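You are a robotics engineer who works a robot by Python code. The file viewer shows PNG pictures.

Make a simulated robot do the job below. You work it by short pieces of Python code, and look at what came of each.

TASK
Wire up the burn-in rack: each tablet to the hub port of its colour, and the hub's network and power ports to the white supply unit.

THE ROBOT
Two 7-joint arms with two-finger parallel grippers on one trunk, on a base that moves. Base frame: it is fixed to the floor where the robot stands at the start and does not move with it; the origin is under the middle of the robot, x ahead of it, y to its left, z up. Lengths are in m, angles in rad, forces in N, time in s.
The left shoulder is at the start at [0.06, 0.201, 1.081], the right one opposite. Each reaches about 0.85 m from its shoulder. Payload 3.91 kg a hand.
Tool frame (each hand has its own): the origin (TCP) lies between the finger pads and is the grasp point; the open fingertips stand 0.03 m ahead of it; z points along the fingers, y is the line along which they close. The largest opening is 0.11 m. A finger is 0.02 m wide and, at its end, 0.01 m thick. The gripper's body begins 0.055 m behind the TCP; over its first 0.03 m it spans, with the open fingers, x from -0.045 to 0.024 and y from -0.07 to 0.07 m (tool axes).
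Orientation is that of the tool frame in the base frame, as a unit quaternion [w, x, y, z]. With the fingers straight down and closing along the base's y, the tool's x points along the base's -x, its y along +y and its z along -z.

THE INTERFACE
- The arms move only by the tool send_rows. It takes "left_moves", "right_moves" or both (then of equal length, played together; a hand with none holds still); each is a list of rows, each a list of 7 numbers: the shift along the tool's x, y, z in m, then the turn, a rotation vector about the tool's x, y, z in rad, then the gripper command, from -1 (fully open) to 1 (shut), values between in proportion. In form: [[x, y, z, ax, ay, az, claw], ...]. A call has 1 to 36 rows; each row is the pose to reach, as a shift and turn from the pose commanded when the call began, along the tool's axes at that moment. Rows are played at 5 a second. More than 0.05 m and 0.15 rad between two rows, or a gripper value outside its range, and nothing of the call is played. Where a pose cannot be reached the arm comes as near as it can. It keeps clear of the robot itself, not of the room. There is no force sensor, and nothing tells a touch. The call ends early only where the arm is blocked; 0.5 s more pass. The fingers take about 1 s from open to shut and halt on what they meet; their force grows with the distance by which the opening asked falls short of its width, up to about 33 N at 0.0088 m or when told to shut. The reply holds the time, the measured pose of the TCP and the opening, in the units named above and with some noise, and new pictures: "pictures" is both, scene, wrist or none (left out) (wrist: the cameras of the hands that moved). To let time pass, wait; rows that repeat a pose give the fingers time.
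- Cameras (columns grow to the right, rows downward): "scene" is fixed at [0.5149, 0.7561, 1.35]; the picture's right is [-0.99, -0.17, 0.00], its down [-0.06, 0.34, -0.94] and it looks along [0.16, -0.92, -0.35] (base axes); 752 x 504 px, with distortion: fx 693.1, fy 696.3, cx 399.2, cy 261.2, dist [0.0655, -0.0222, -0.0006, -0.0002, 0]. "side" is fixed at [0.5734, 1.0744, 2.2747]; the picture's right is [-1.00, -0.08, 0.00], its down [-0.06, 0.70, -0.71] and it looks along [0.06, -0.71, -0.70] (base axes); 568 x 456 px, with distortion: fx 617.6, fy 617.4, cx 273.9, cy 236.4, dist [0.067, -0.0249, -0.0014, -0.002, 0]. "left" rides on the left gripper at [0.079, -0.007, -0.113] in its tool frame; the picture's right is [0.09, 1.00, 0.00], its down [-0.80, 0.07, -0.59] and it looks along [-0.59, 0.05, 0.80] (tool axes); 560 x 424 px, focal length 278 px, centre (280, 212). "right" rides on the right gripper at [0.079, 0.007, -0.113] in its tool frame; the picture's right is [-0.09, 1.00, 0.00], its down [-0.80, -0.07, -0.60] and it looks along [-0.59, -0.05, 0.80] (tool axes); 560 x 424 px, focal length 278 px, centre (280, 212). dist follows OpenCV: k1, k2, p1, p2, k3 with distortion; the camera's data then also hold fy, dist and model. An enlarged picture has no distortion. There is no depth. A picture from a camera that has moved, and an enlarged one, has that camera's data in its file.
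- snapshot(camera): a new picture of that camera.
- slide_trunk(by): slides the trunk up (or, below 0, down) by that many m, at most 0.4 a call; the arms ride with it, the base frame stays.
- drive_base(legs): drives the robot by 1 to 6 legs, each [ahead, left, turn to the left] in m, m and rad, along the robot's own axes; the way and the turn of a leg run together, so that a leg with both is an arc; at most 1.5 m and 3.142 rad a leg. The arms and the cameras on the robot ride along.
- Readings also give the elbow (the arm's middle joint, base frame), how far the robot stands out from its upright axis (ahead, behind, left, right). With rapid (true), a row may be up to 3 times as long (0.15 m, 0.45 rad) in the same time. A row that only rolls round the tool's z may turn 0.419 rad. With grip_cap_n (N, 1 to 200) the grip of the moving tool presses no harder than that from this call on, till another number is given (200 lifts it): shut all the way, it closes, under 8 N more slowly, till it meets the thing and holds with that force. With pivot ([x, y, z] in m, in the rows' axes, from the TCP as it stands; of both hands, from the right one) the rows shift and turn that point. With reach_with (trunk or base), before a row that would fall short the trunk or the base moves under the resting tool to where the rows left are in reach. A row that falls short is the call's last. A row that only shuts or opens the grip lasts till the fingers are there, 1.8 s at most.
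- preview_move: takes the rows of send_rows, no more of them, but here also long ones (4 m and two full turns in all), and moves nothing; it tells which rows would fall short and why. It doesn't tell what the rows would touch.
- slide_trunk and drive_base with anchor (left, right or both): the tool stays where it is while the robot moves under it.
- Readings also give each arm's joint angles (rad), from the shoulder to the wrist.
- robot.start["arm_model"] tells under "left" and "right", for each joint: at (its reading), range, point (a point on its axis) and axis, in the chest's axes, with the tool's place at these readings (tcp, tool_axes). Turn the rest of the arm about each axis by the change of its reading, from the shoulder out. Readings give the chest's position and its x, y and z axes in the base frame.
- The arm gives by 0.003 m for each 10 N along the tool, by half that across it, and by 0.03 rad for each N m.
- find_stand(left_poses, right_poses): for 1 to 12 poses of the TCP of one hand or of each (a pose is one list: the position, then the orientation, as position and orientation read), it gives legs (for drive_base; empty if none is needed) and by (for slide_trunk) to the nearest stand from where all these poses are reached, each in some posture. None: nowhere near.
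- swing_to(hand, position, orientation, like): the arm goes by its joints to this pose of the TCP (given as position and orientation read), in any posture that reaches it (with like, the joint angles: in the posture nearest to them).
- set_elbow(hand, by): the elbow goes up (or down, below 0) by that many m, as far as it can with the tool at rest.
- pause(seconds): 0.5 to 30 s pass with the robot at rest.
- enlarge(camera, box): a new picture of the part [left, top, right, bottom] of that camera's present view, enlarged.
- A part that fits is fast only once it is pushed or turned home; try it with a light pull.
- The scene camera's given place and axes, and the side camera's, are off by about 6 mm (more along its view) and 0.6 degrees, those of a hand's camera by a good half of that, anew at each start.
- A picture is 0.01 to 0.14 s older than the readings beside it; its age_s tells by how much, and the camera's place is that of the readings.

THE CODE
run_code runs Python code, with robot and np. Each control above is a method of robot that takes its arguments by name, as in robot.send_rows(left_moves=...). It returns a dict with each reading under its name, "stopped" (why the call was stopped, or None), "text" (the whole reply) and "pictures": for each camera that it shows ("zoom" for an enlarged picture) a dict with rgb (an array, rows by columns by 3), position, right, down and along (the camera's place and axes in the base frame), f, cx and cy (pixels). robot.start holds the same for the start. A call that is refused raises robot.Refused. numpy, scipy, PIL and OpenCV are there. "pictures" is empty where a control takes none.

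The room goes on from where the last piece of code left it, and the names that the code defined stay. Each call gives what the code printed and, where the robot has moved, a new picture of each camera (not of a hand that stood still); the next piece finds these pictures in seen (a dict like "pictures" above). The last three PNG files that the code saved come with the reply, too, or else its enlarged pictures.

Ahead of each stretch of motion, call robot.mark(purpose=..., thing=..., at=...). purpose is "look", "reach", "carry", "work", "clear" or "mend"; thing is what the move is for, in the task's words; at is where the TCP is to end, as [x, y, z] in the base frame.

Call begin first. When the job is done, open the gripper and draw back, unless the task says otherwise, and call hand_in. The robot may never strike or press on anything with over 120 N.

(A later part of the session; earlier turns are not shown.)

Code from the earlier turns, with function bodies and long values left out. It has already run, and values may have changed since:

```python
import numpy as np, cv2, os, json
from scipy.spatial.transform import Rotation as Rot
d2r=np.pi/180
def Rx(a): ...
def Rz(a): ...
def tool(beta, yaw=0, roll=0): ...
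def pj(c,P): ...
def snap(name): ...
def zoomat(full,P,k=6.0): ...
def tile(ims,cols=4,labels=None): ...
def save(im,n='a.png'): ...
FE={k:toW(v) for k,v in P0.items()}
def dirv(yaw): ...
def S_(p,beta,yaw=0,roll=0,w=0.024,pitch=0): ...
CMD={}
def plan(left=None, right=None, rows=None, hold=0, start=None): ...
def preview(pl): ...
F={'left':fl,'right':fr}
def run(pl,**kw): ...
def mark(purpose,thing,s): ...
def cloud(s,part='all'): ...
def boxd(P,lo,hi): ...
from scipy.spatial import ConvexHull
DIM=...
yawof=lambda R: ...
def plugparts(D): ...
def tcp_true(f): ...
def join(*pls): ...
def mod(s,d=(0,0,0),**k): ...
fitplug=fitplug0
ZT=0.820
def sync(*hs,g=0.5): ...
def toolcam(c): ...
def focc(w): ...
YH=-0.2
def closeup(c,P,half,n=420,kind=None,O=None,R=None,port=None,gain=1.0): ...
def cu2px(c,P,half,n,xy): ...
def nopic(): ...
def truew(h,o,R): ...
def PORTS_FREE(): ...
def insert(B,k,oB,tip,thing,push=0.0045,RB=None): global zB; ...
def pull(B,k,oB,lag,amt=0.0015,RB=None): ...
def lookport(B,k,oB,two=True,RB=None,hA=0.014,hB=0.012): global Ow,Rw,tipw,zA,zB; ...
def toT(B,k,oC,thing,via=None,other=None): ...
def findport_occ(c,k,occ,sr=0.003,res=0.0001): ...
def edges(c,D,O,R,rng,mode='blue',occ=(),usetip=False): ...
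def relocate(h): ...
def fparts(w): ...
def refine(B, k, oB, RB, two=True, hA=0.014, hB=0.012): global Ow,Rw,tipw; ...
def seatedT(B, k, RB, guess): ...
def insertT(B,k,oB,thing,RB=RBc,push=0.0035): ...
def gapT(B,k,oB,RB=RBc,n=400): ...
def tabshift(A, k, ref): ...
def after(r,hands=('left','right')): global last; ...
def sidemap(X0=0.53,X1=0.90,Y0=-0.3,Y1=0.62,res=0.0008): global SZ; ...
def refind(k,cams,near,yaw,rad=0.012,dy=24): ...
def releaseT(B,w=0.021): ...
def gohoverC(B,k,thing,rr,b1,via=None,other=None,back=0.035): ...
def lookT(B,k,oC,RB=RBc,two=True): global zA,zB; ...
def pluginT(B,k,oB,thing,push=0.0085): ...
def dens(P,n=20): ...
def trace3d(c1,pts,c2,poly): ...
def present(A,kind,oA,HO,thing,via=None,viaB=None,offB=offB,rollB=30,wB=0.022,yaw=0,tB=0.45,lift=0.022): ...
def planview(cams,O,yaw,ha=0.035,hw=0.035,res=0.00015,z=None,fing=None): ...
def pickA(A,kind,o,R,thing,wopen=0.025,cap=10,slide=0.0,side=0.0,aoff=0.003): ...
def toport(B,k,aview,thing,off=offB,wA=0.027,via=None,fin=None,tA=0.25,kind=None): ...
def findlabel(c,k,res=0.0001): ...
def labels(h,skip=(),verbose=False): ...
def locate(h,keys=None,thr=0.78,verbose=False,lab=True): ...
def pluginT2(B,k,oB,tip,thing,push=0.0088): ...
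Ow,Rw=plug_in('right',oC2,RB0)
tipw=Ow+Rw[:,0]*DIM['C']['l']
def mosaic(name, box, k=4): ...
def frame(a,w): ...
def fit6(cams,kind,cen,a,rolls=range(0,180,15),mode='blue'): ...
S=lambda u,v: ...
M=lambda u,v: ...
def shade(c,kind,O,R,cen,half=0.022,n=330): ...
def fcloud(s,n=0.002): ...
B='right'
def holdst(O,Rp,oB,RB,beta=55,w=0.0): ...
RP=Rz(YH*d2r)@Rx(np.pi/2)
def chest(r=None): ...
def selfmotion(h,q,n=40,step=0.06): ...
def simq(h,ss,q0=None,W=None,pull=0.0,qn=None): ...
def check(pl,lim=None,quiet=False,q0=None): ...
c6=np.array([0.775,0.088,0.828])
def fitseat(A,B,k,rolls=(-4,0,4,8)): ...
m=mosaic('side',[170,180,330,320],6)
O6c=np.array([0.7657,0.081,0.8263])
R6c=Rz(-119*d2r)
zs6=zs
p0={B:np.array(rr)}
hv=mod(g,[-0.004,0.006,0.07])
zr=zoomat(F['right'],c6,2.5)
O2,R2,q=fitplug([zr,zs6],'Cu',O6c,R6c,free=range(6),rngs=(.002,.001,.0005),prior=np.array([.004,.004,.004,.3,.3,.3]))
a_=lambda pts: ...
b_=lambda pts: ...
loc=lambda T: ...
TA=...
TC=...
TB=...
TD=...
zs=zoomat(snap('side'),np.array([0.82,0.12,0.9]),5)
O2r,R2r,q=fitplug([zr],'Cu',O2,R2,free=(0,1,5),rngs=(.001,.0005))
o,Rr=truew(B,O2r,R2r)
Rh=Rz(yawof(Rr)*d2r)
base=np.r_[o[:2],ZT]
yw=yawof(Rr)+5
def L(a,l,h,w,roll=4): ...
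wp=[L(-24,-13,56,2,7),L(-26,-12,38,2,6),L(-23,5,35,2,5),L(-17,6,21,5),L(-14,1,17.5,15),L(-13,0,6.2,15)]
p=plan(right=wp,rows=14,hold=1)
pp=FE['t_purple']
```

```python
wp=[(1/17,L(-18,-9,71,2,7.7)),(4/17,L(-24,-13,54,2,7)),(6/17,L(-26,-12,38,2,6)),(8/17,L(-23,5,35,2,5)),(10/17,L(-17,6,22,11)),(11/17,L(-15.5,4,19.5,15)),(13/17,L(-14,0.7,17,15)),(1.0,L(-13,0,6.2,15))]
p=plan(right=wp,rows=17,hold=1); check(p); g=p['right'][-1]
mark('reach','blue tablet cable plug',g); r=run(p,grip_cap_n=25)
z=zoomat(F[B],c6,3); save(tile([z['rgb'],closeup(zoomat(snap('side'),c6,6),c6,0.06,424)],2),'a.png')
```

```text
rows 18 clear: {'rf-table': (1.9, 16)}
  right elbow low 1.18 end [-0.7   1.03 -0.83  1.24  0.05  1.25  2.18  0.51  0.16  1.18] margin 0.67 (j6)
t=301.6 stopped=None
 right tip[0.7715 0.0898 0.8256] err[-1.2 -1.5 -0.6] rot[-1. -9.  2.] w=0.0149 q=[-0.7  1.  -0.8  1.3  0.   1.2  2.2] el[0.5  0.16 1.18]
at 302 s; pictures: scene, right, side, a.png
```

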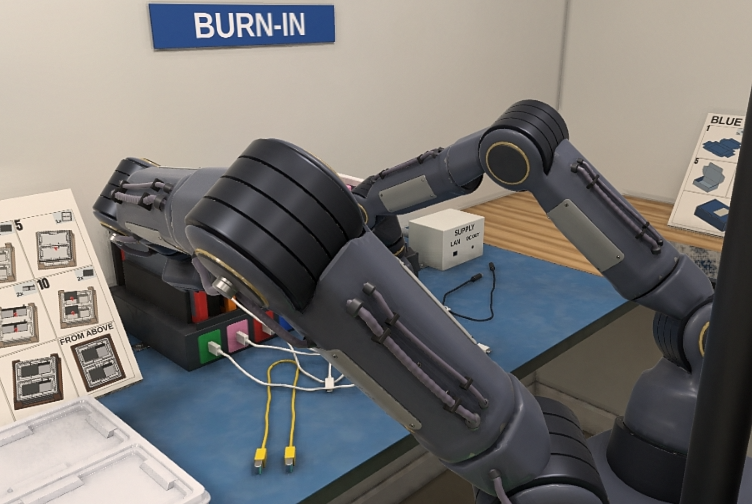

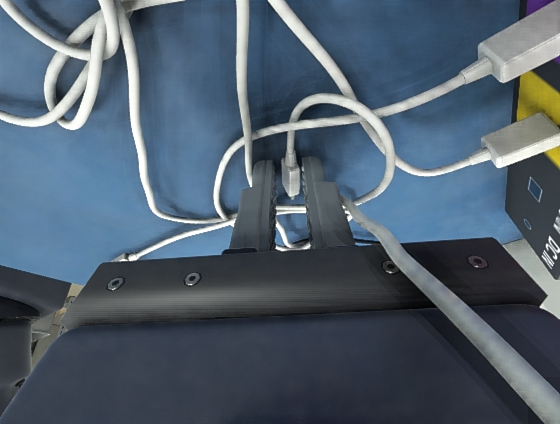

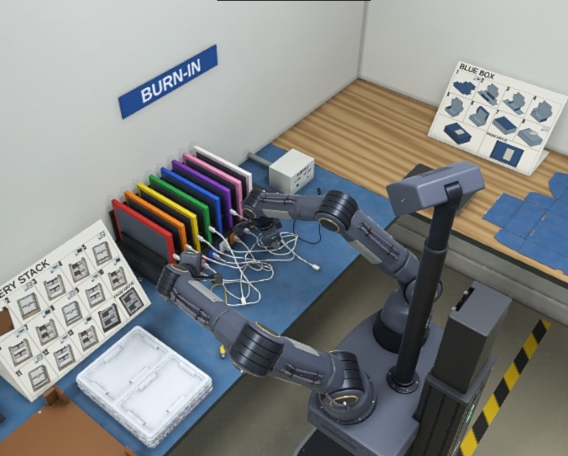

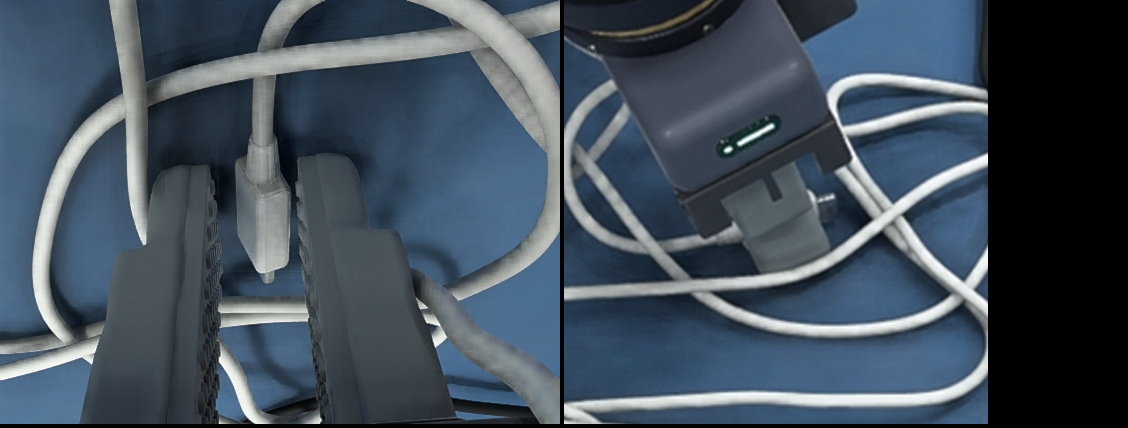

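```python
p={B:np.array([mod(CMD[B],w=0.0)])}; r=run(p,grip_cap_n=25); w=r['right_grip_width']
z=zoomat(F[B],c6,6); tz=toolcam(z); RBu=tool(72).T; oN=RBu@np.array([0.013,0,0])+[0,0,.03]
oC,RC,q=fitplug([tz],'Cu',oN,RBu,free=range(6),mode='rgb',rngs=(.002,.001,.0005),occ=focc(w+0.001),prior=np.array([.002,.001,.002,.15,.1,.1]))
print(oN,oC,np.degrees(Rot.from_matrix(RBu.T@RC).as_rotvec()),q)
save(tile([closeup(tz,oC-RC[:,0]*0.011,0.018,500,gain=1.3),shade(tz,'Cu',oC,RC,oC-RC[:,0]*0.011,0.018,500),closeup(zoomat(snap('side'),c6,6),c6,0.03,500)],3),'a.png')
```

```text
t=302.8 stopped=None
 right tip[0.7728 0.0902 0.8267] err[ 0.1 -1.1  0.5] rot[-6. -7.  1.] w=0.0061 q=[-0.7  1.  -0.8  1.2  0.   1.2  2.2] el[0.51 0.16 1.18]
[-0.0124  0.      0.034 ] [-0.0175 -0.0004  0.0413] [0.7924 0.0897 0.0807] (74, 0.27)
at 303 s; pictures: scene, right, side, a.png
```

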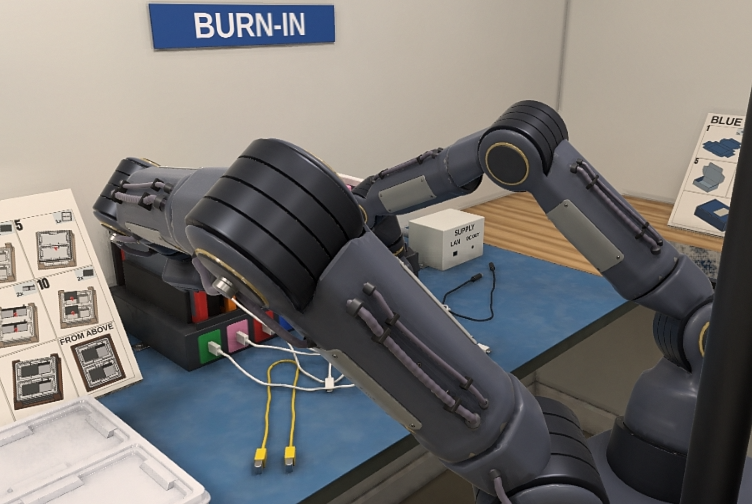

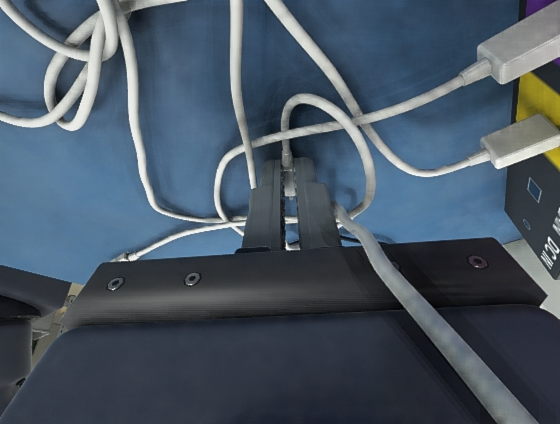

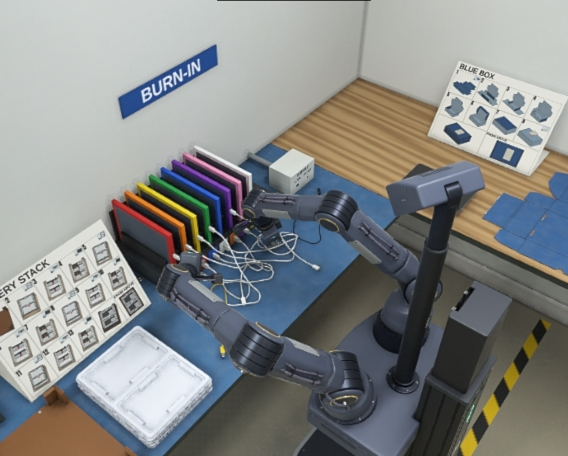

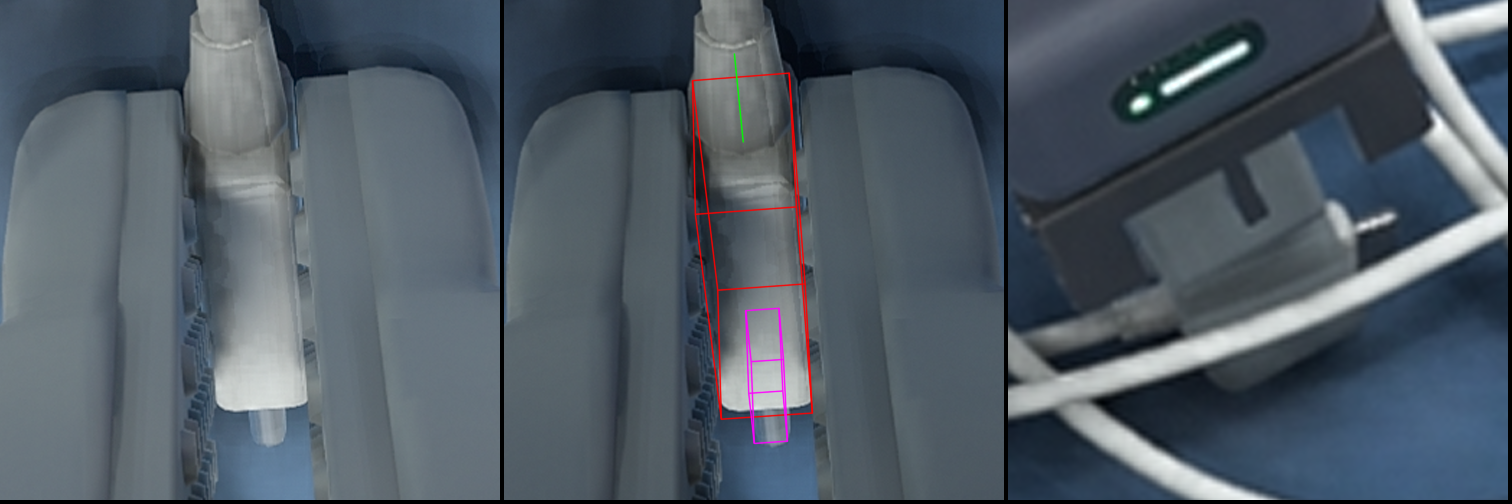

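```python
oC,RC,q=fitplug([tz],'Cu',oN,RBu,free=(0,),mode='rgb',rngs=(.002,.001,.0005),occ=focc(w+0.001)); print(oC,q)
k='t_blue'; RB6=RBu@Rx(np.pi/2); sync(B,g=0.4)
pi_=holdst(FE[k]-dirv(YH)*(0.006+0.0065),RP,oC,RB6,beta=72); print(pi_)
c=CMD[B]
wp=[mod(c,[-0.002,0.001,0.045]),S_([0.772,0.115,0.915],72,-95,3,0),S_([0.795,0.18,0.962],72,-35,0,0),mod(pi_,[-0.03,-0.002,0.002],yaw=-4),pi_]
p=plan(right=wp,hold=1); check(p); print(preview(p)['text'][:200])
print('to purple plug',min(boxd(cloud(s,'all'),pp+[-0.031,-0.0035,-0.0065],pp+[0,0.0035,0.0065]) for s in p['right']))
mark('carry','blue tablet cable plug',pi_); r=run(p)
im=lookport(B,k,oC,RB=RB6); save(im,'a.png')
```

```text
[-0.0128  0.      0.0342] (51, 0.42)
[ 0.8673  0.2156  0.9647 72.     -0.2     0.      0.      0.    ]
rows 24 clear: {'rf-tabs': (16.9, 22), 'rf-table': (18.1, 0)}
  right elbow low 1.18 end [-0.57  0.87 -0.32  0.9  -0.2   1.23  0.39  0.5   0.11  1.2 ] margin 0.63 (j6)
every row is in reach
to purple plug 0.03194269451154513
t=308.0 stopped=None
 right tip[0.8656 0.2156 0.9638] err[-1.7 -0.  -0.9] rot[ 6. -1.  7.] w=0.0061 q=[-0.6  0.9 -0.3  0.9 -0.2  1.2  0.4] el[0.5 0.1 1.2]
locate right 11 ports; corr [ 0.25  0.09  1.47  1.11 -0.79 -0.85] sd [0.18 0.18 0.15] res 1.1
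locate left 10 ports; corr [ 0.23  0.96 -0.37  0.96  0.43 -0.47] sd [0.36 0.29 0.41] res 1.5
tip-port [-7.9   0.23  0.66] axis [1.     0.0022 0.0015] width dir [-0.0015 -0.0069  1.    ]
at 308 s; pictures: scene, right, side, a.png
```

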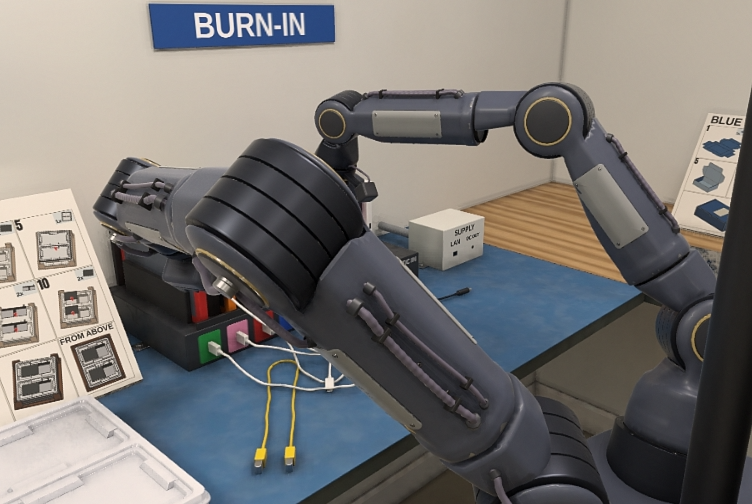

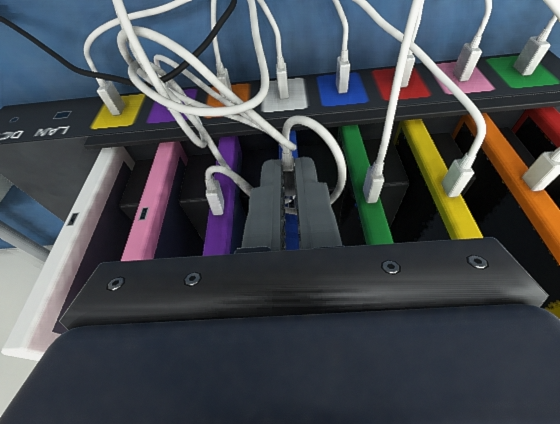

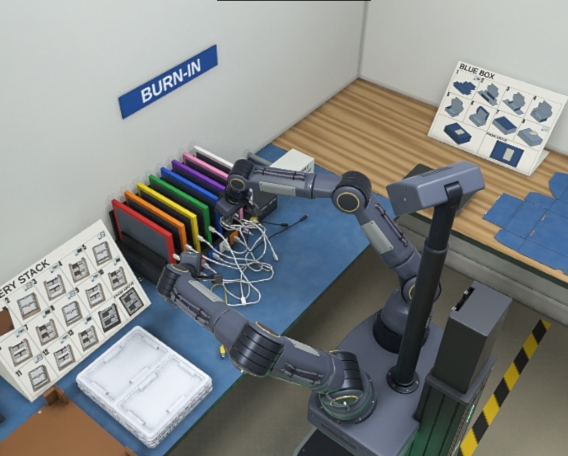

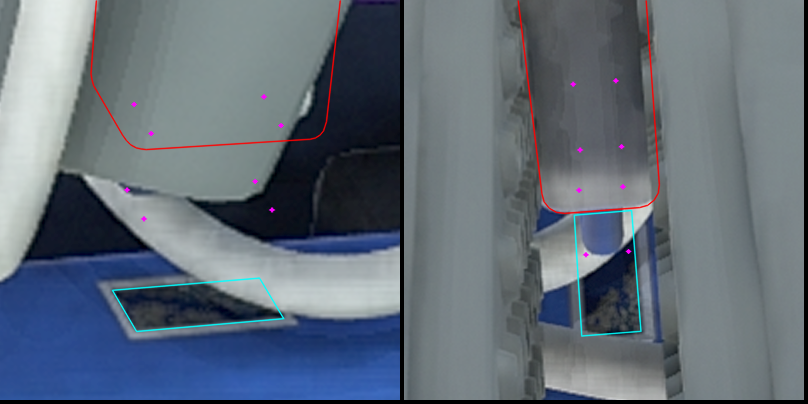

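```python
mr=mosaic('right',[0,0,420,260],3); save(mr['rgb'],'a.png')
ml=mosaic('left',[120,0,420,200],4); save(ml['rgb'],'b.png')
ms=mosaic('side',[170,170,330,320],6); save(ms['rgb'],'c.png')
```

```text
at 308 s; pictures: a.png, b.png, c.png
```

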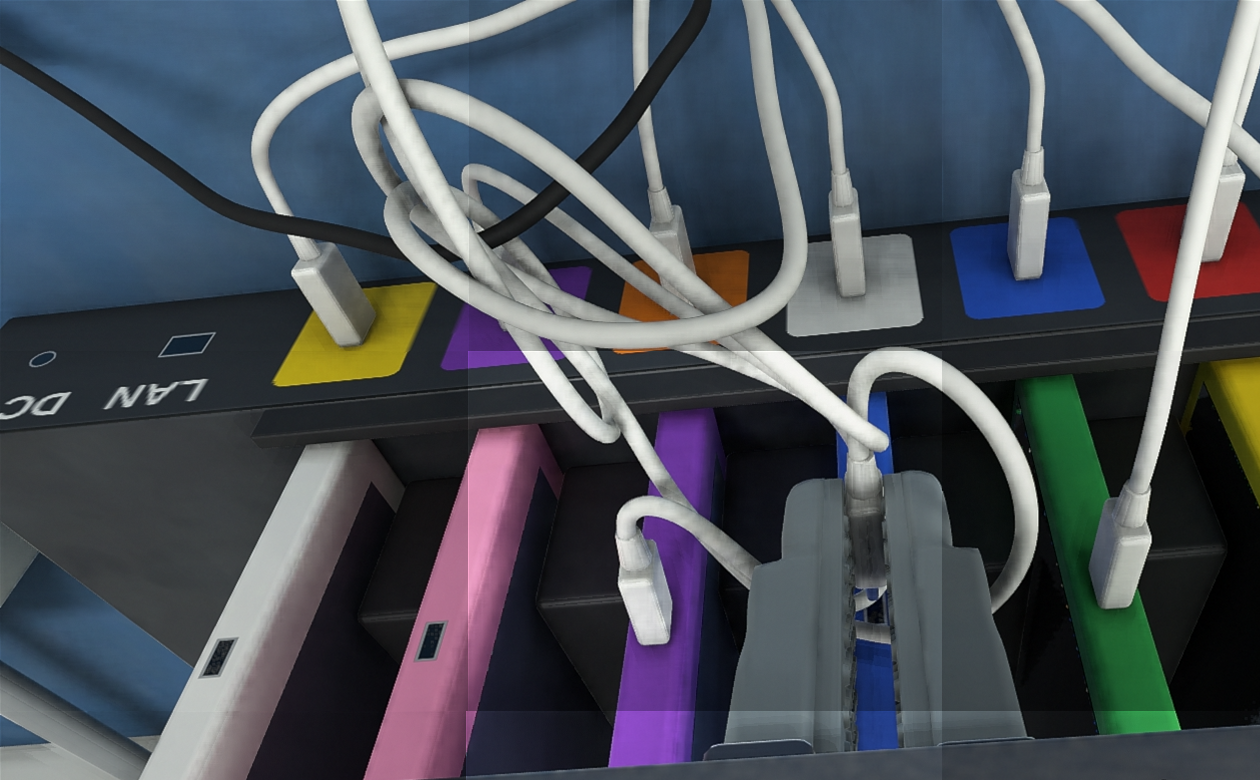

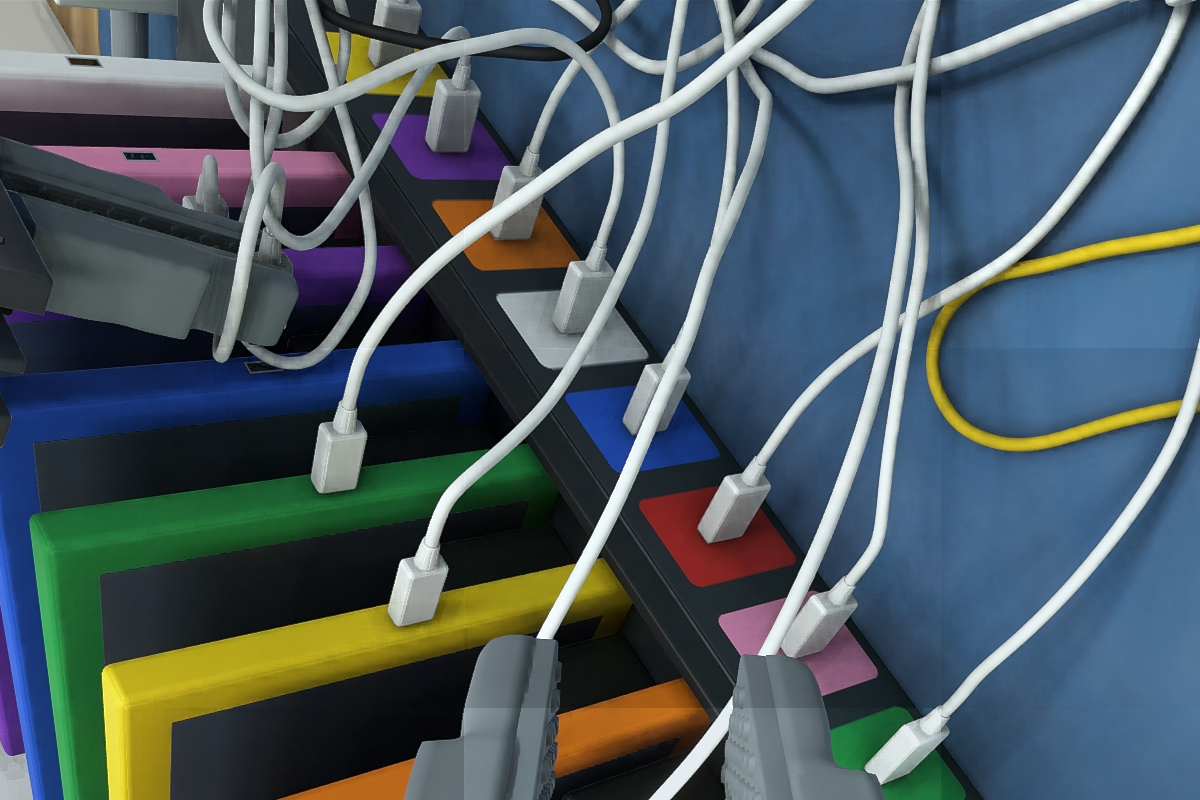

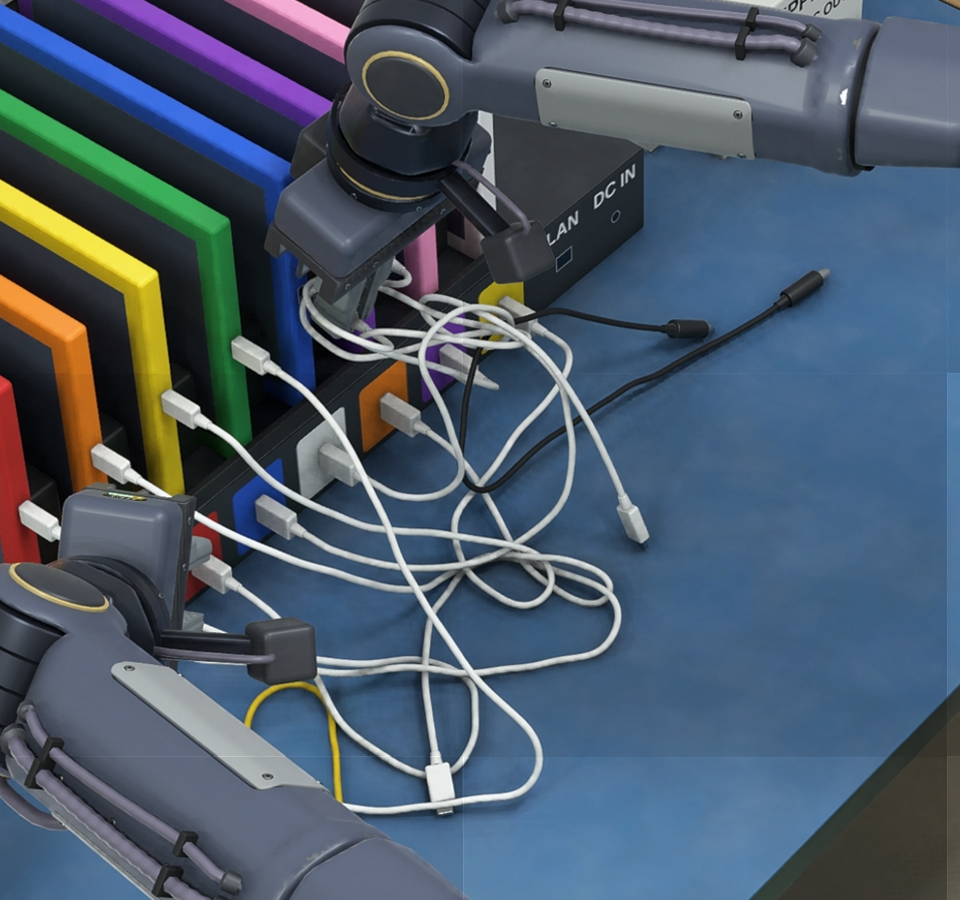

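```python
Pq=np.array([0.875,0.205,0.965])
zl=zoomat(F['left'],Pq,4.5); zr=zoomat(F['right'],Pq,2.8); zs=zoomat(snap('side'),Pq,6); zc=zoomat(snap('scene'),Pq,6)
save(tile([closeup(zl,Pq,0.045,700,gain=1.4),closeup(zr,Pq,0.045,700,gain=1.4)],2),'a.png')
zr6=zoomat(F['right'],FE[k],6)
save(tile([closeup(zs,Pq,0.07,700,gain=1.3),closeup(zr6,FE[k],0.016,700,gain=1.6)],2),'b.png')
```

```text
at 308 s; pictures: a.png, b.png
```

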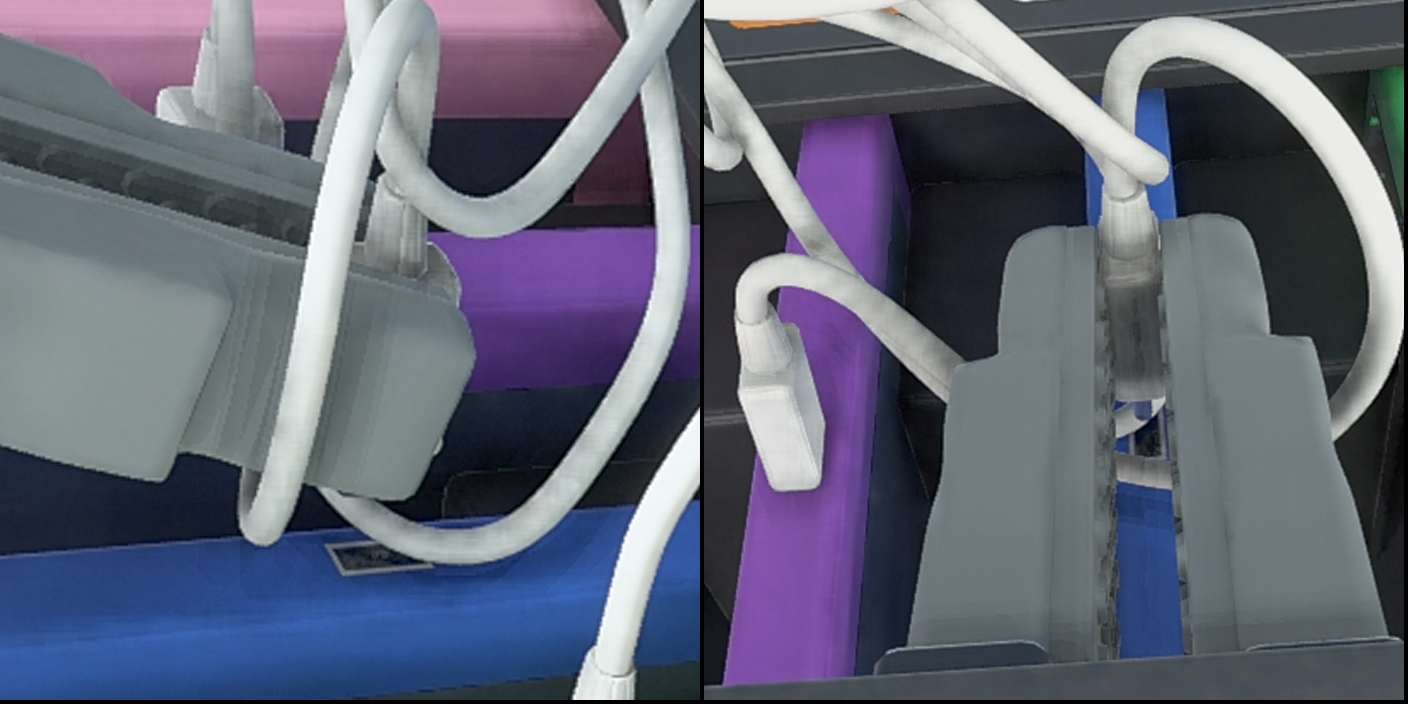

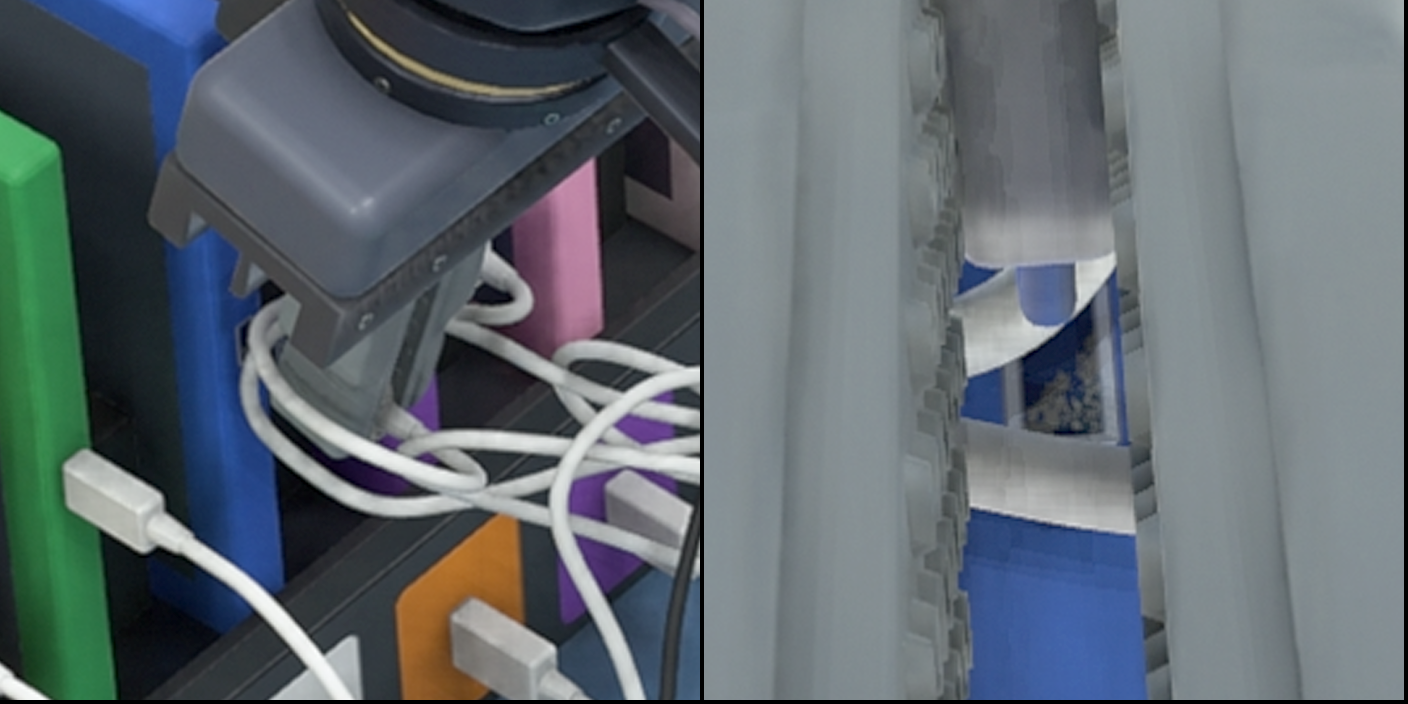

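```python
sync(B,g=0.4); c=CMD[B]
wp=[mod(c,[-0.018,-0.002,0.012],yaw=-8),S_([0.825,0.203,1.0],72,-42,0,0),S_([0.815,0.195,1.03],72,-70,0,0)]
p=plan(right=wp,hold=1); check(p)
mark('mend','blue tablet cable plug',wp[-1]); r=run(p)
ms=mosaic('side',[170,160,330,310],6); save(ms['rgb'],'c.png')
ml=mosaic('left',[60,0,360,200],4); save(ml['rgb'],'b.png')
```

```text
rows 14 clear: {'rf-tabs': (24.8, 0)}
  right elbow low 1.18 end [-0.7   1.   -0.6   0.55 -0.15  1.78  1.5   0.5   0.16  1.18] margin 0.22 (j6)
t=311.7 stopped=None
 right tip[0.8147 0.1939 1.0297] err[-0.3 -1.1 -0.3] rot[-4.  2.  2.] w=0.0061 q=[-0.7  1.  -0.6  0.5 -0.2  1.8  1.5] el[0.5  0.16 1.18]
at 312 s; pictures: scene, right, side, c.png, b.png
```

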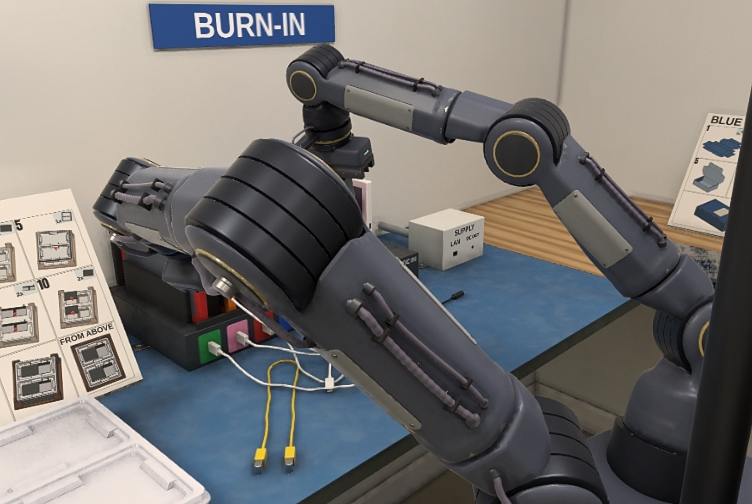

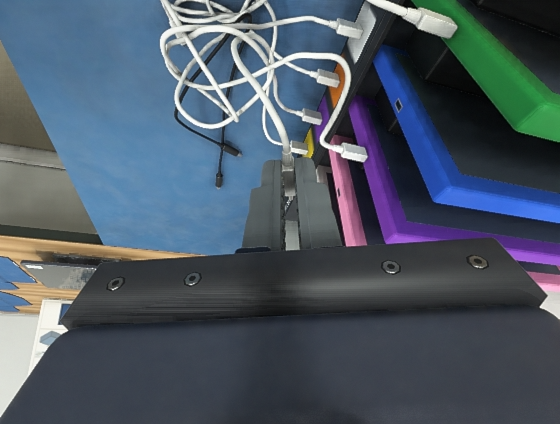

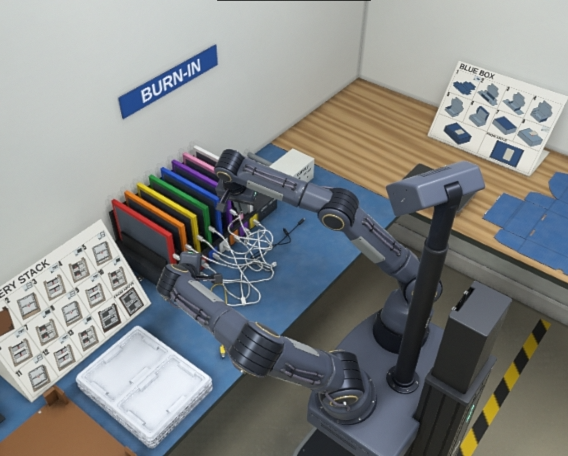

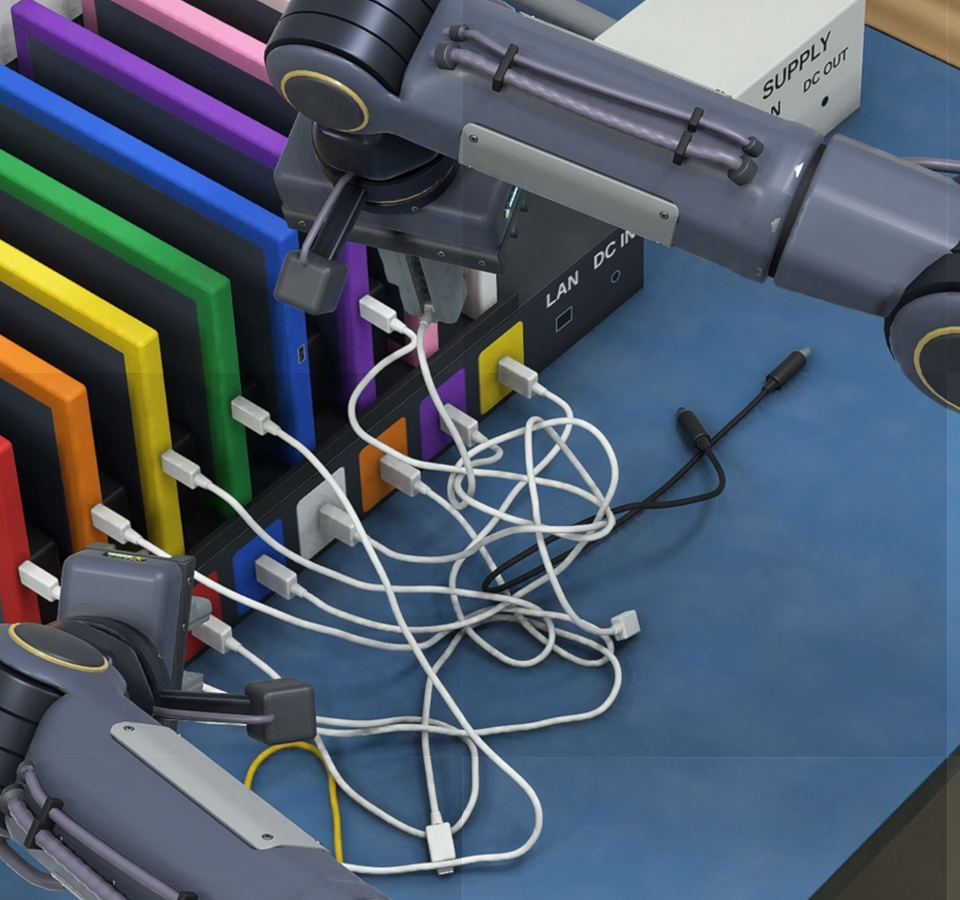

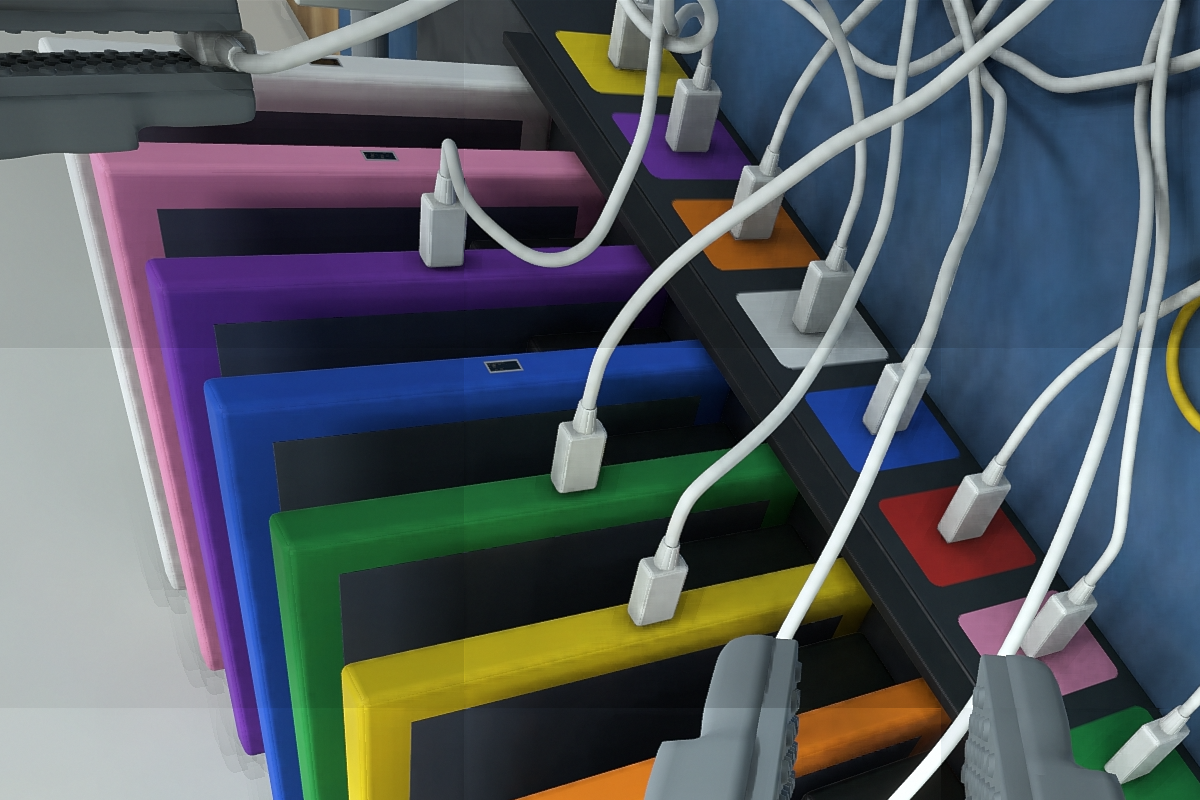

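```python
pi_=holdst(FE[k]-dirv(YH)*(0.006+0.005),RP,oC,RB6,beta=72)
wp=[S_([0.822,0.212,1.022],72,-30,0,0),mod(pi_,[-0.018,0.001,0.022],yaw=-3),pi_]
p=plan(right=wp,hold=1); check(p)
mark('carry','blue tablet cable plug',pi_); r=run(p)
im=lookport(B,k,oC,RB=RB6); save(im,'a.png')
```

```text
rows 14 clear: {'rb-tabs': (29.3, 12), 'rf-tabs': (15.4, 12)}
  right elbow low 1.19 end [-0.57  0.87 -0.32  0.89 -0.2   1.23  0.39  0.5   0.11  1.2 ] margin 0.24 (j6)
t=314.8 stopped=None
 right tip[0.8687 0.2154 0.9643] err[-0.1 -0.2 -0.3] rot[-1. -3.  0.] w=0.0061 q=[-0.6  0.9 -0.3  0.9 -0.2  1.2  0.4] el[0.5 0.1 1.2]
locate right 12 ports; corr [ 0.01 -0.92 -0.19  0.95 -0.09  0.02] sd [0.17 0.17 0.13] res 1.3
locate left 11 ports; corr [ 0.36  1.07 -0.5   0.83  0.41 -0.49] sd [0.34 0.27 0.37] res 1.3
tip-port [-5.11 -0.99 -0.48] axis [ 1.     -0.0034  0.0027] width dir [-0.0027  0.0004  1.    ]
at 315 s; pictures: scene, right, side, a.png
```

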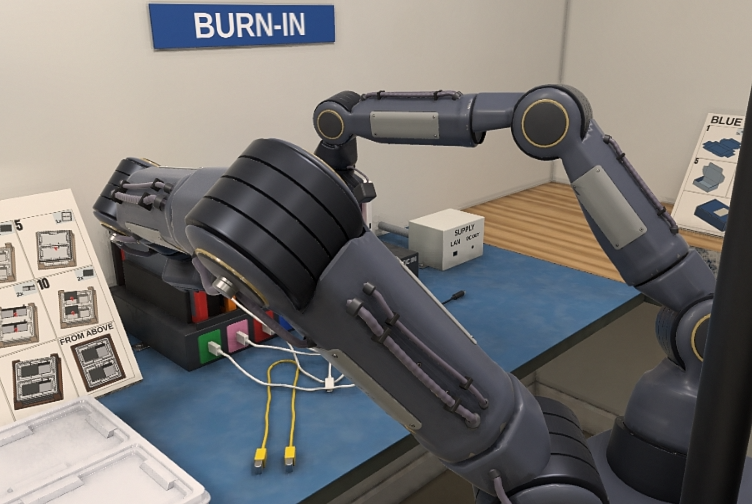

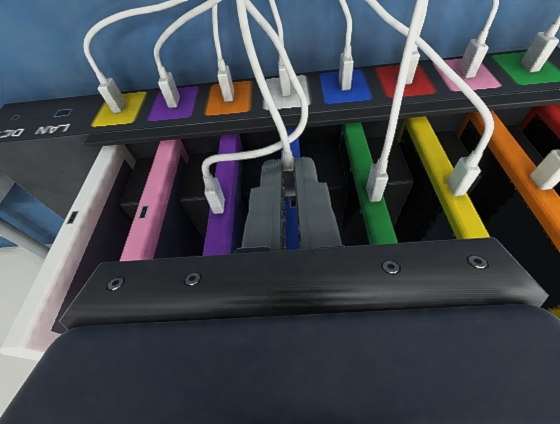

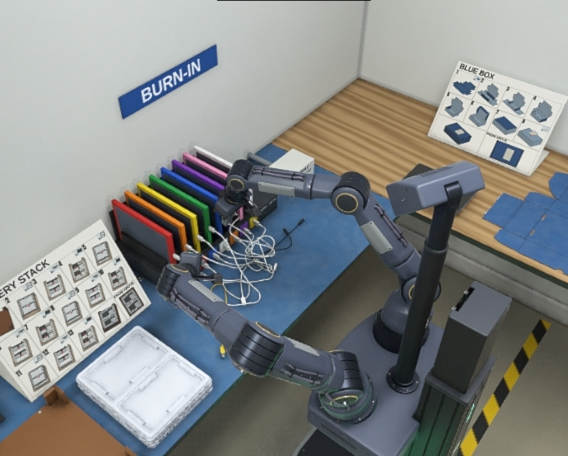

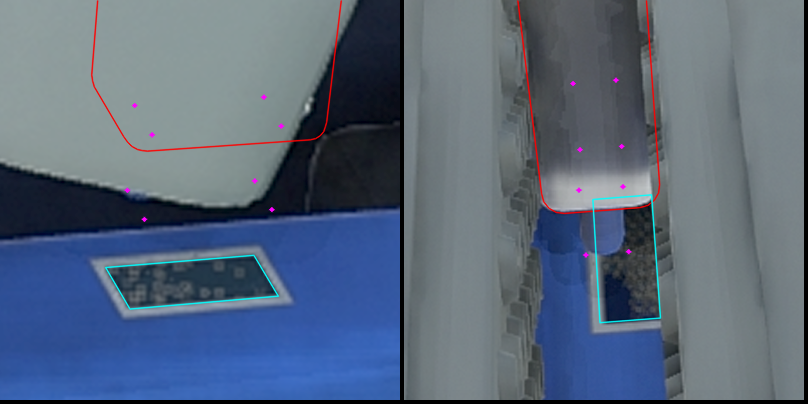

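```python
def stad(D,x):
    r=D['t']/2; a=np.linspace(-np.pi/2,np.pi/2,12); h=D['w']/2-r
    return np.r_[np.c_[np.full(12,x),h+r*np.cos(a),r*np.sin(a)],np.c_[np.full(12,x),-h-r*np.cos(a),-r*np.sin(a)]]
def drawtip(c,P,half,n,O,R,D,gain=1.6,cols=((255,0,255),),ds=(np.zeros(3),)):
    im=closeup(c,P,half,n,gain=gain); u,v=pj(c,P); k_=half*c['f']/np.linalg.norm(P-c['pn']); sc=n/(2*k_); o=np.array([u-k_,v-k_])
    for col,d in zip(cols,ds):
        for Q in (np.r_[stad(D,0),stad(D,D['l'])],plugparts(D)[0]):
            uv=(pj(c,Q@R.T+O+d)-o)*sc-.5; cv2.polylines(im,[np.round(uv[ConvexHull(uv).vertices]*16).astype(np.int32)],True,col,1,cv2.LINE_AA,4)
    return im
v=tipw-zB['pn']; v/=np.linalg.norm(v); print(v)
save(tile([closeup(zA,tipw-[0.003,0,0],0.011,700,gain=1.8),drawtip(zA,tipw-[0.003,0,0],0.011,700,Ow,Rw,DIM['C'],1.8,((255,0,255),(0,255,0)),(np.zeros(3),-v*0.001)),drawtip(zB,tipw,0.008,700,Ow,Rw,DIM['C'])],3),'a.png')
```

```text
[ 0.7796 -0.0473 -0.6245]
at 315 s; pictures: none, as the robot has not moved
```

```python
save(tile([closeup(zA,tipw-[0.003,0,0],0.011,700,gain=1.8),drawtip(zA,tipw-[0.003,0,0],0.011,700,Ow,Rw,DIM['C'],1.8,((255,0,255),(0,255,0)),(np.zeros(3),-v*0.001))],2),'a.png'); save(drawtip(zB,tipw,0.008,700,Ow,Rw,DIM['C']),'b.png')
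```

```text
at 315 s; pictures: a.png, b.png
```

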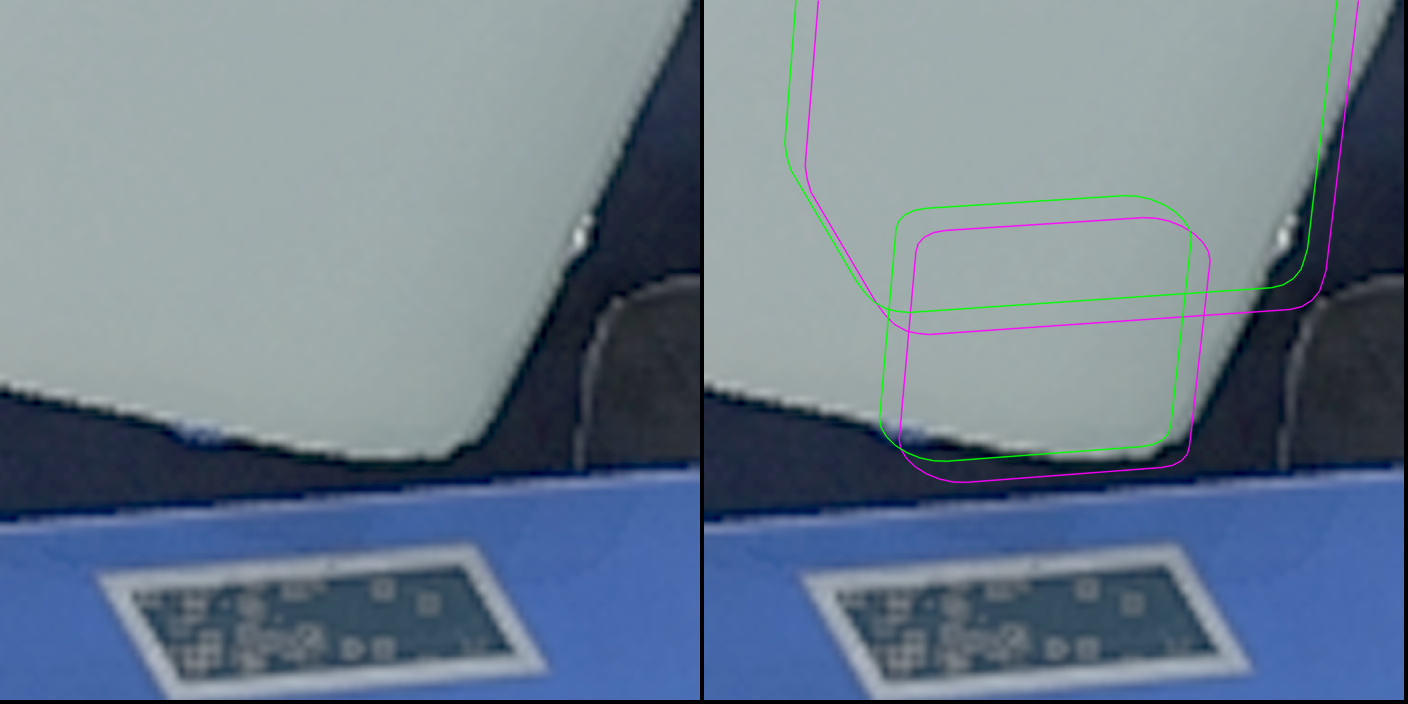

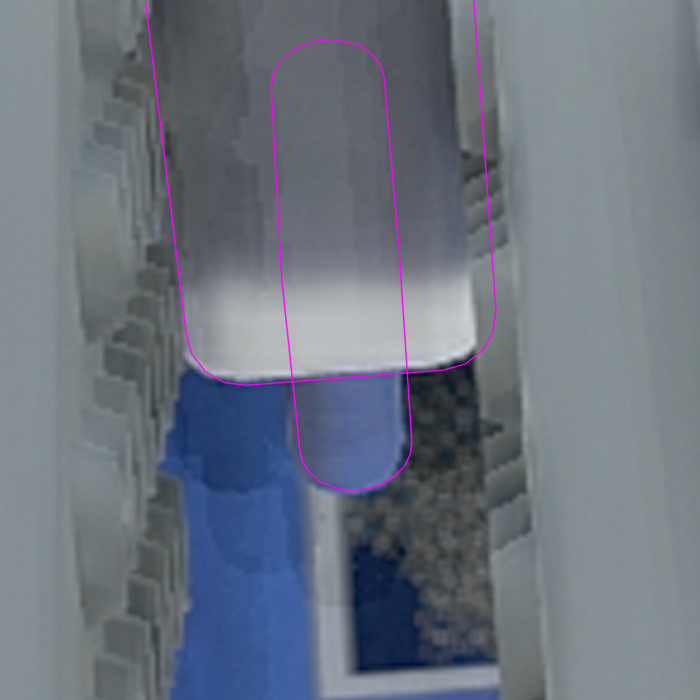

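```python
tip=tipw-v*0.0017+[0,-0.00016,0]; p_,R_=tcp_true(F[B]); oB=R_.T@(tip-Rw[:,0]*0.006-p_); print(oB,np.round((tip-FE[k])*1e3,2))
zref=zA
x,lag,i1=insert(B,k,oB,tip,'blue tablet cable plug',0.008,RB6); ts=tabshift('left',k,zref); print('tablet',ts)
ims=[closeup(zoomat(F['left'],FE[k],6),FE[k],0.018,400),closeup(zB,FE[k]-[0.004,0,0],0.012,400,gain=1.6)]
if x>-0.0005:
    x2,lag2,i2=pull(B,k,oB,lag,0.0025,RB6); print('tablet',tabshift('left',k,zref))
    ims+=[closeup(zoomat(F['left'],FE[k],6),FE[k],0.018,400),closeup(zB,FE[k]-[0.004,0,0],0.012,400,gain=1.6)]
save(tile(ims,4),'a.png')
```

```text
[-0.0119 -0.0001  0.0327] [-6.43 -1.07  0.58]
t=316.9 stopped=None
 right tip[0.8825 0.2154 0.9645] err[-6.6 -0.5  0.8] rot[-4. 16. -1.] w=0.0061 q=[-0.5  0.9 -0.3  0.8 -0.2  1.3  0.4] el[0.52 0.11 1.19]
locate right 11 ports; corr [-0.58  0.63 -0.35  1.68  0.13  0.54] sd [0.17 0.2  0.12] res 1.5
front-port [0.8  0.57 0.29] lag 7.2
tablet -0.002
t=317.7 stopped=None
 right tip[0.8809 0.2154 0.9636] err[ 1.4 -0.5 -0.1] rot[ -0. -10.  -2.] w=0.0061 q=[-0.6  0.9 -0.3  0.8 -0.2  1.2  0.4] el[0.51 0.11 1.19]
locate right 11 ports; corr [-0.01  0.85  0.03  0.19  0.03  1.18] sd [0.16 0.19 0.12] res 1.3
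front-port [-0.32  0.72  0.12] lag -1.4
tablet -0.0006999999999999995
at 318 s; pictures: scene, right, side, a.png
```

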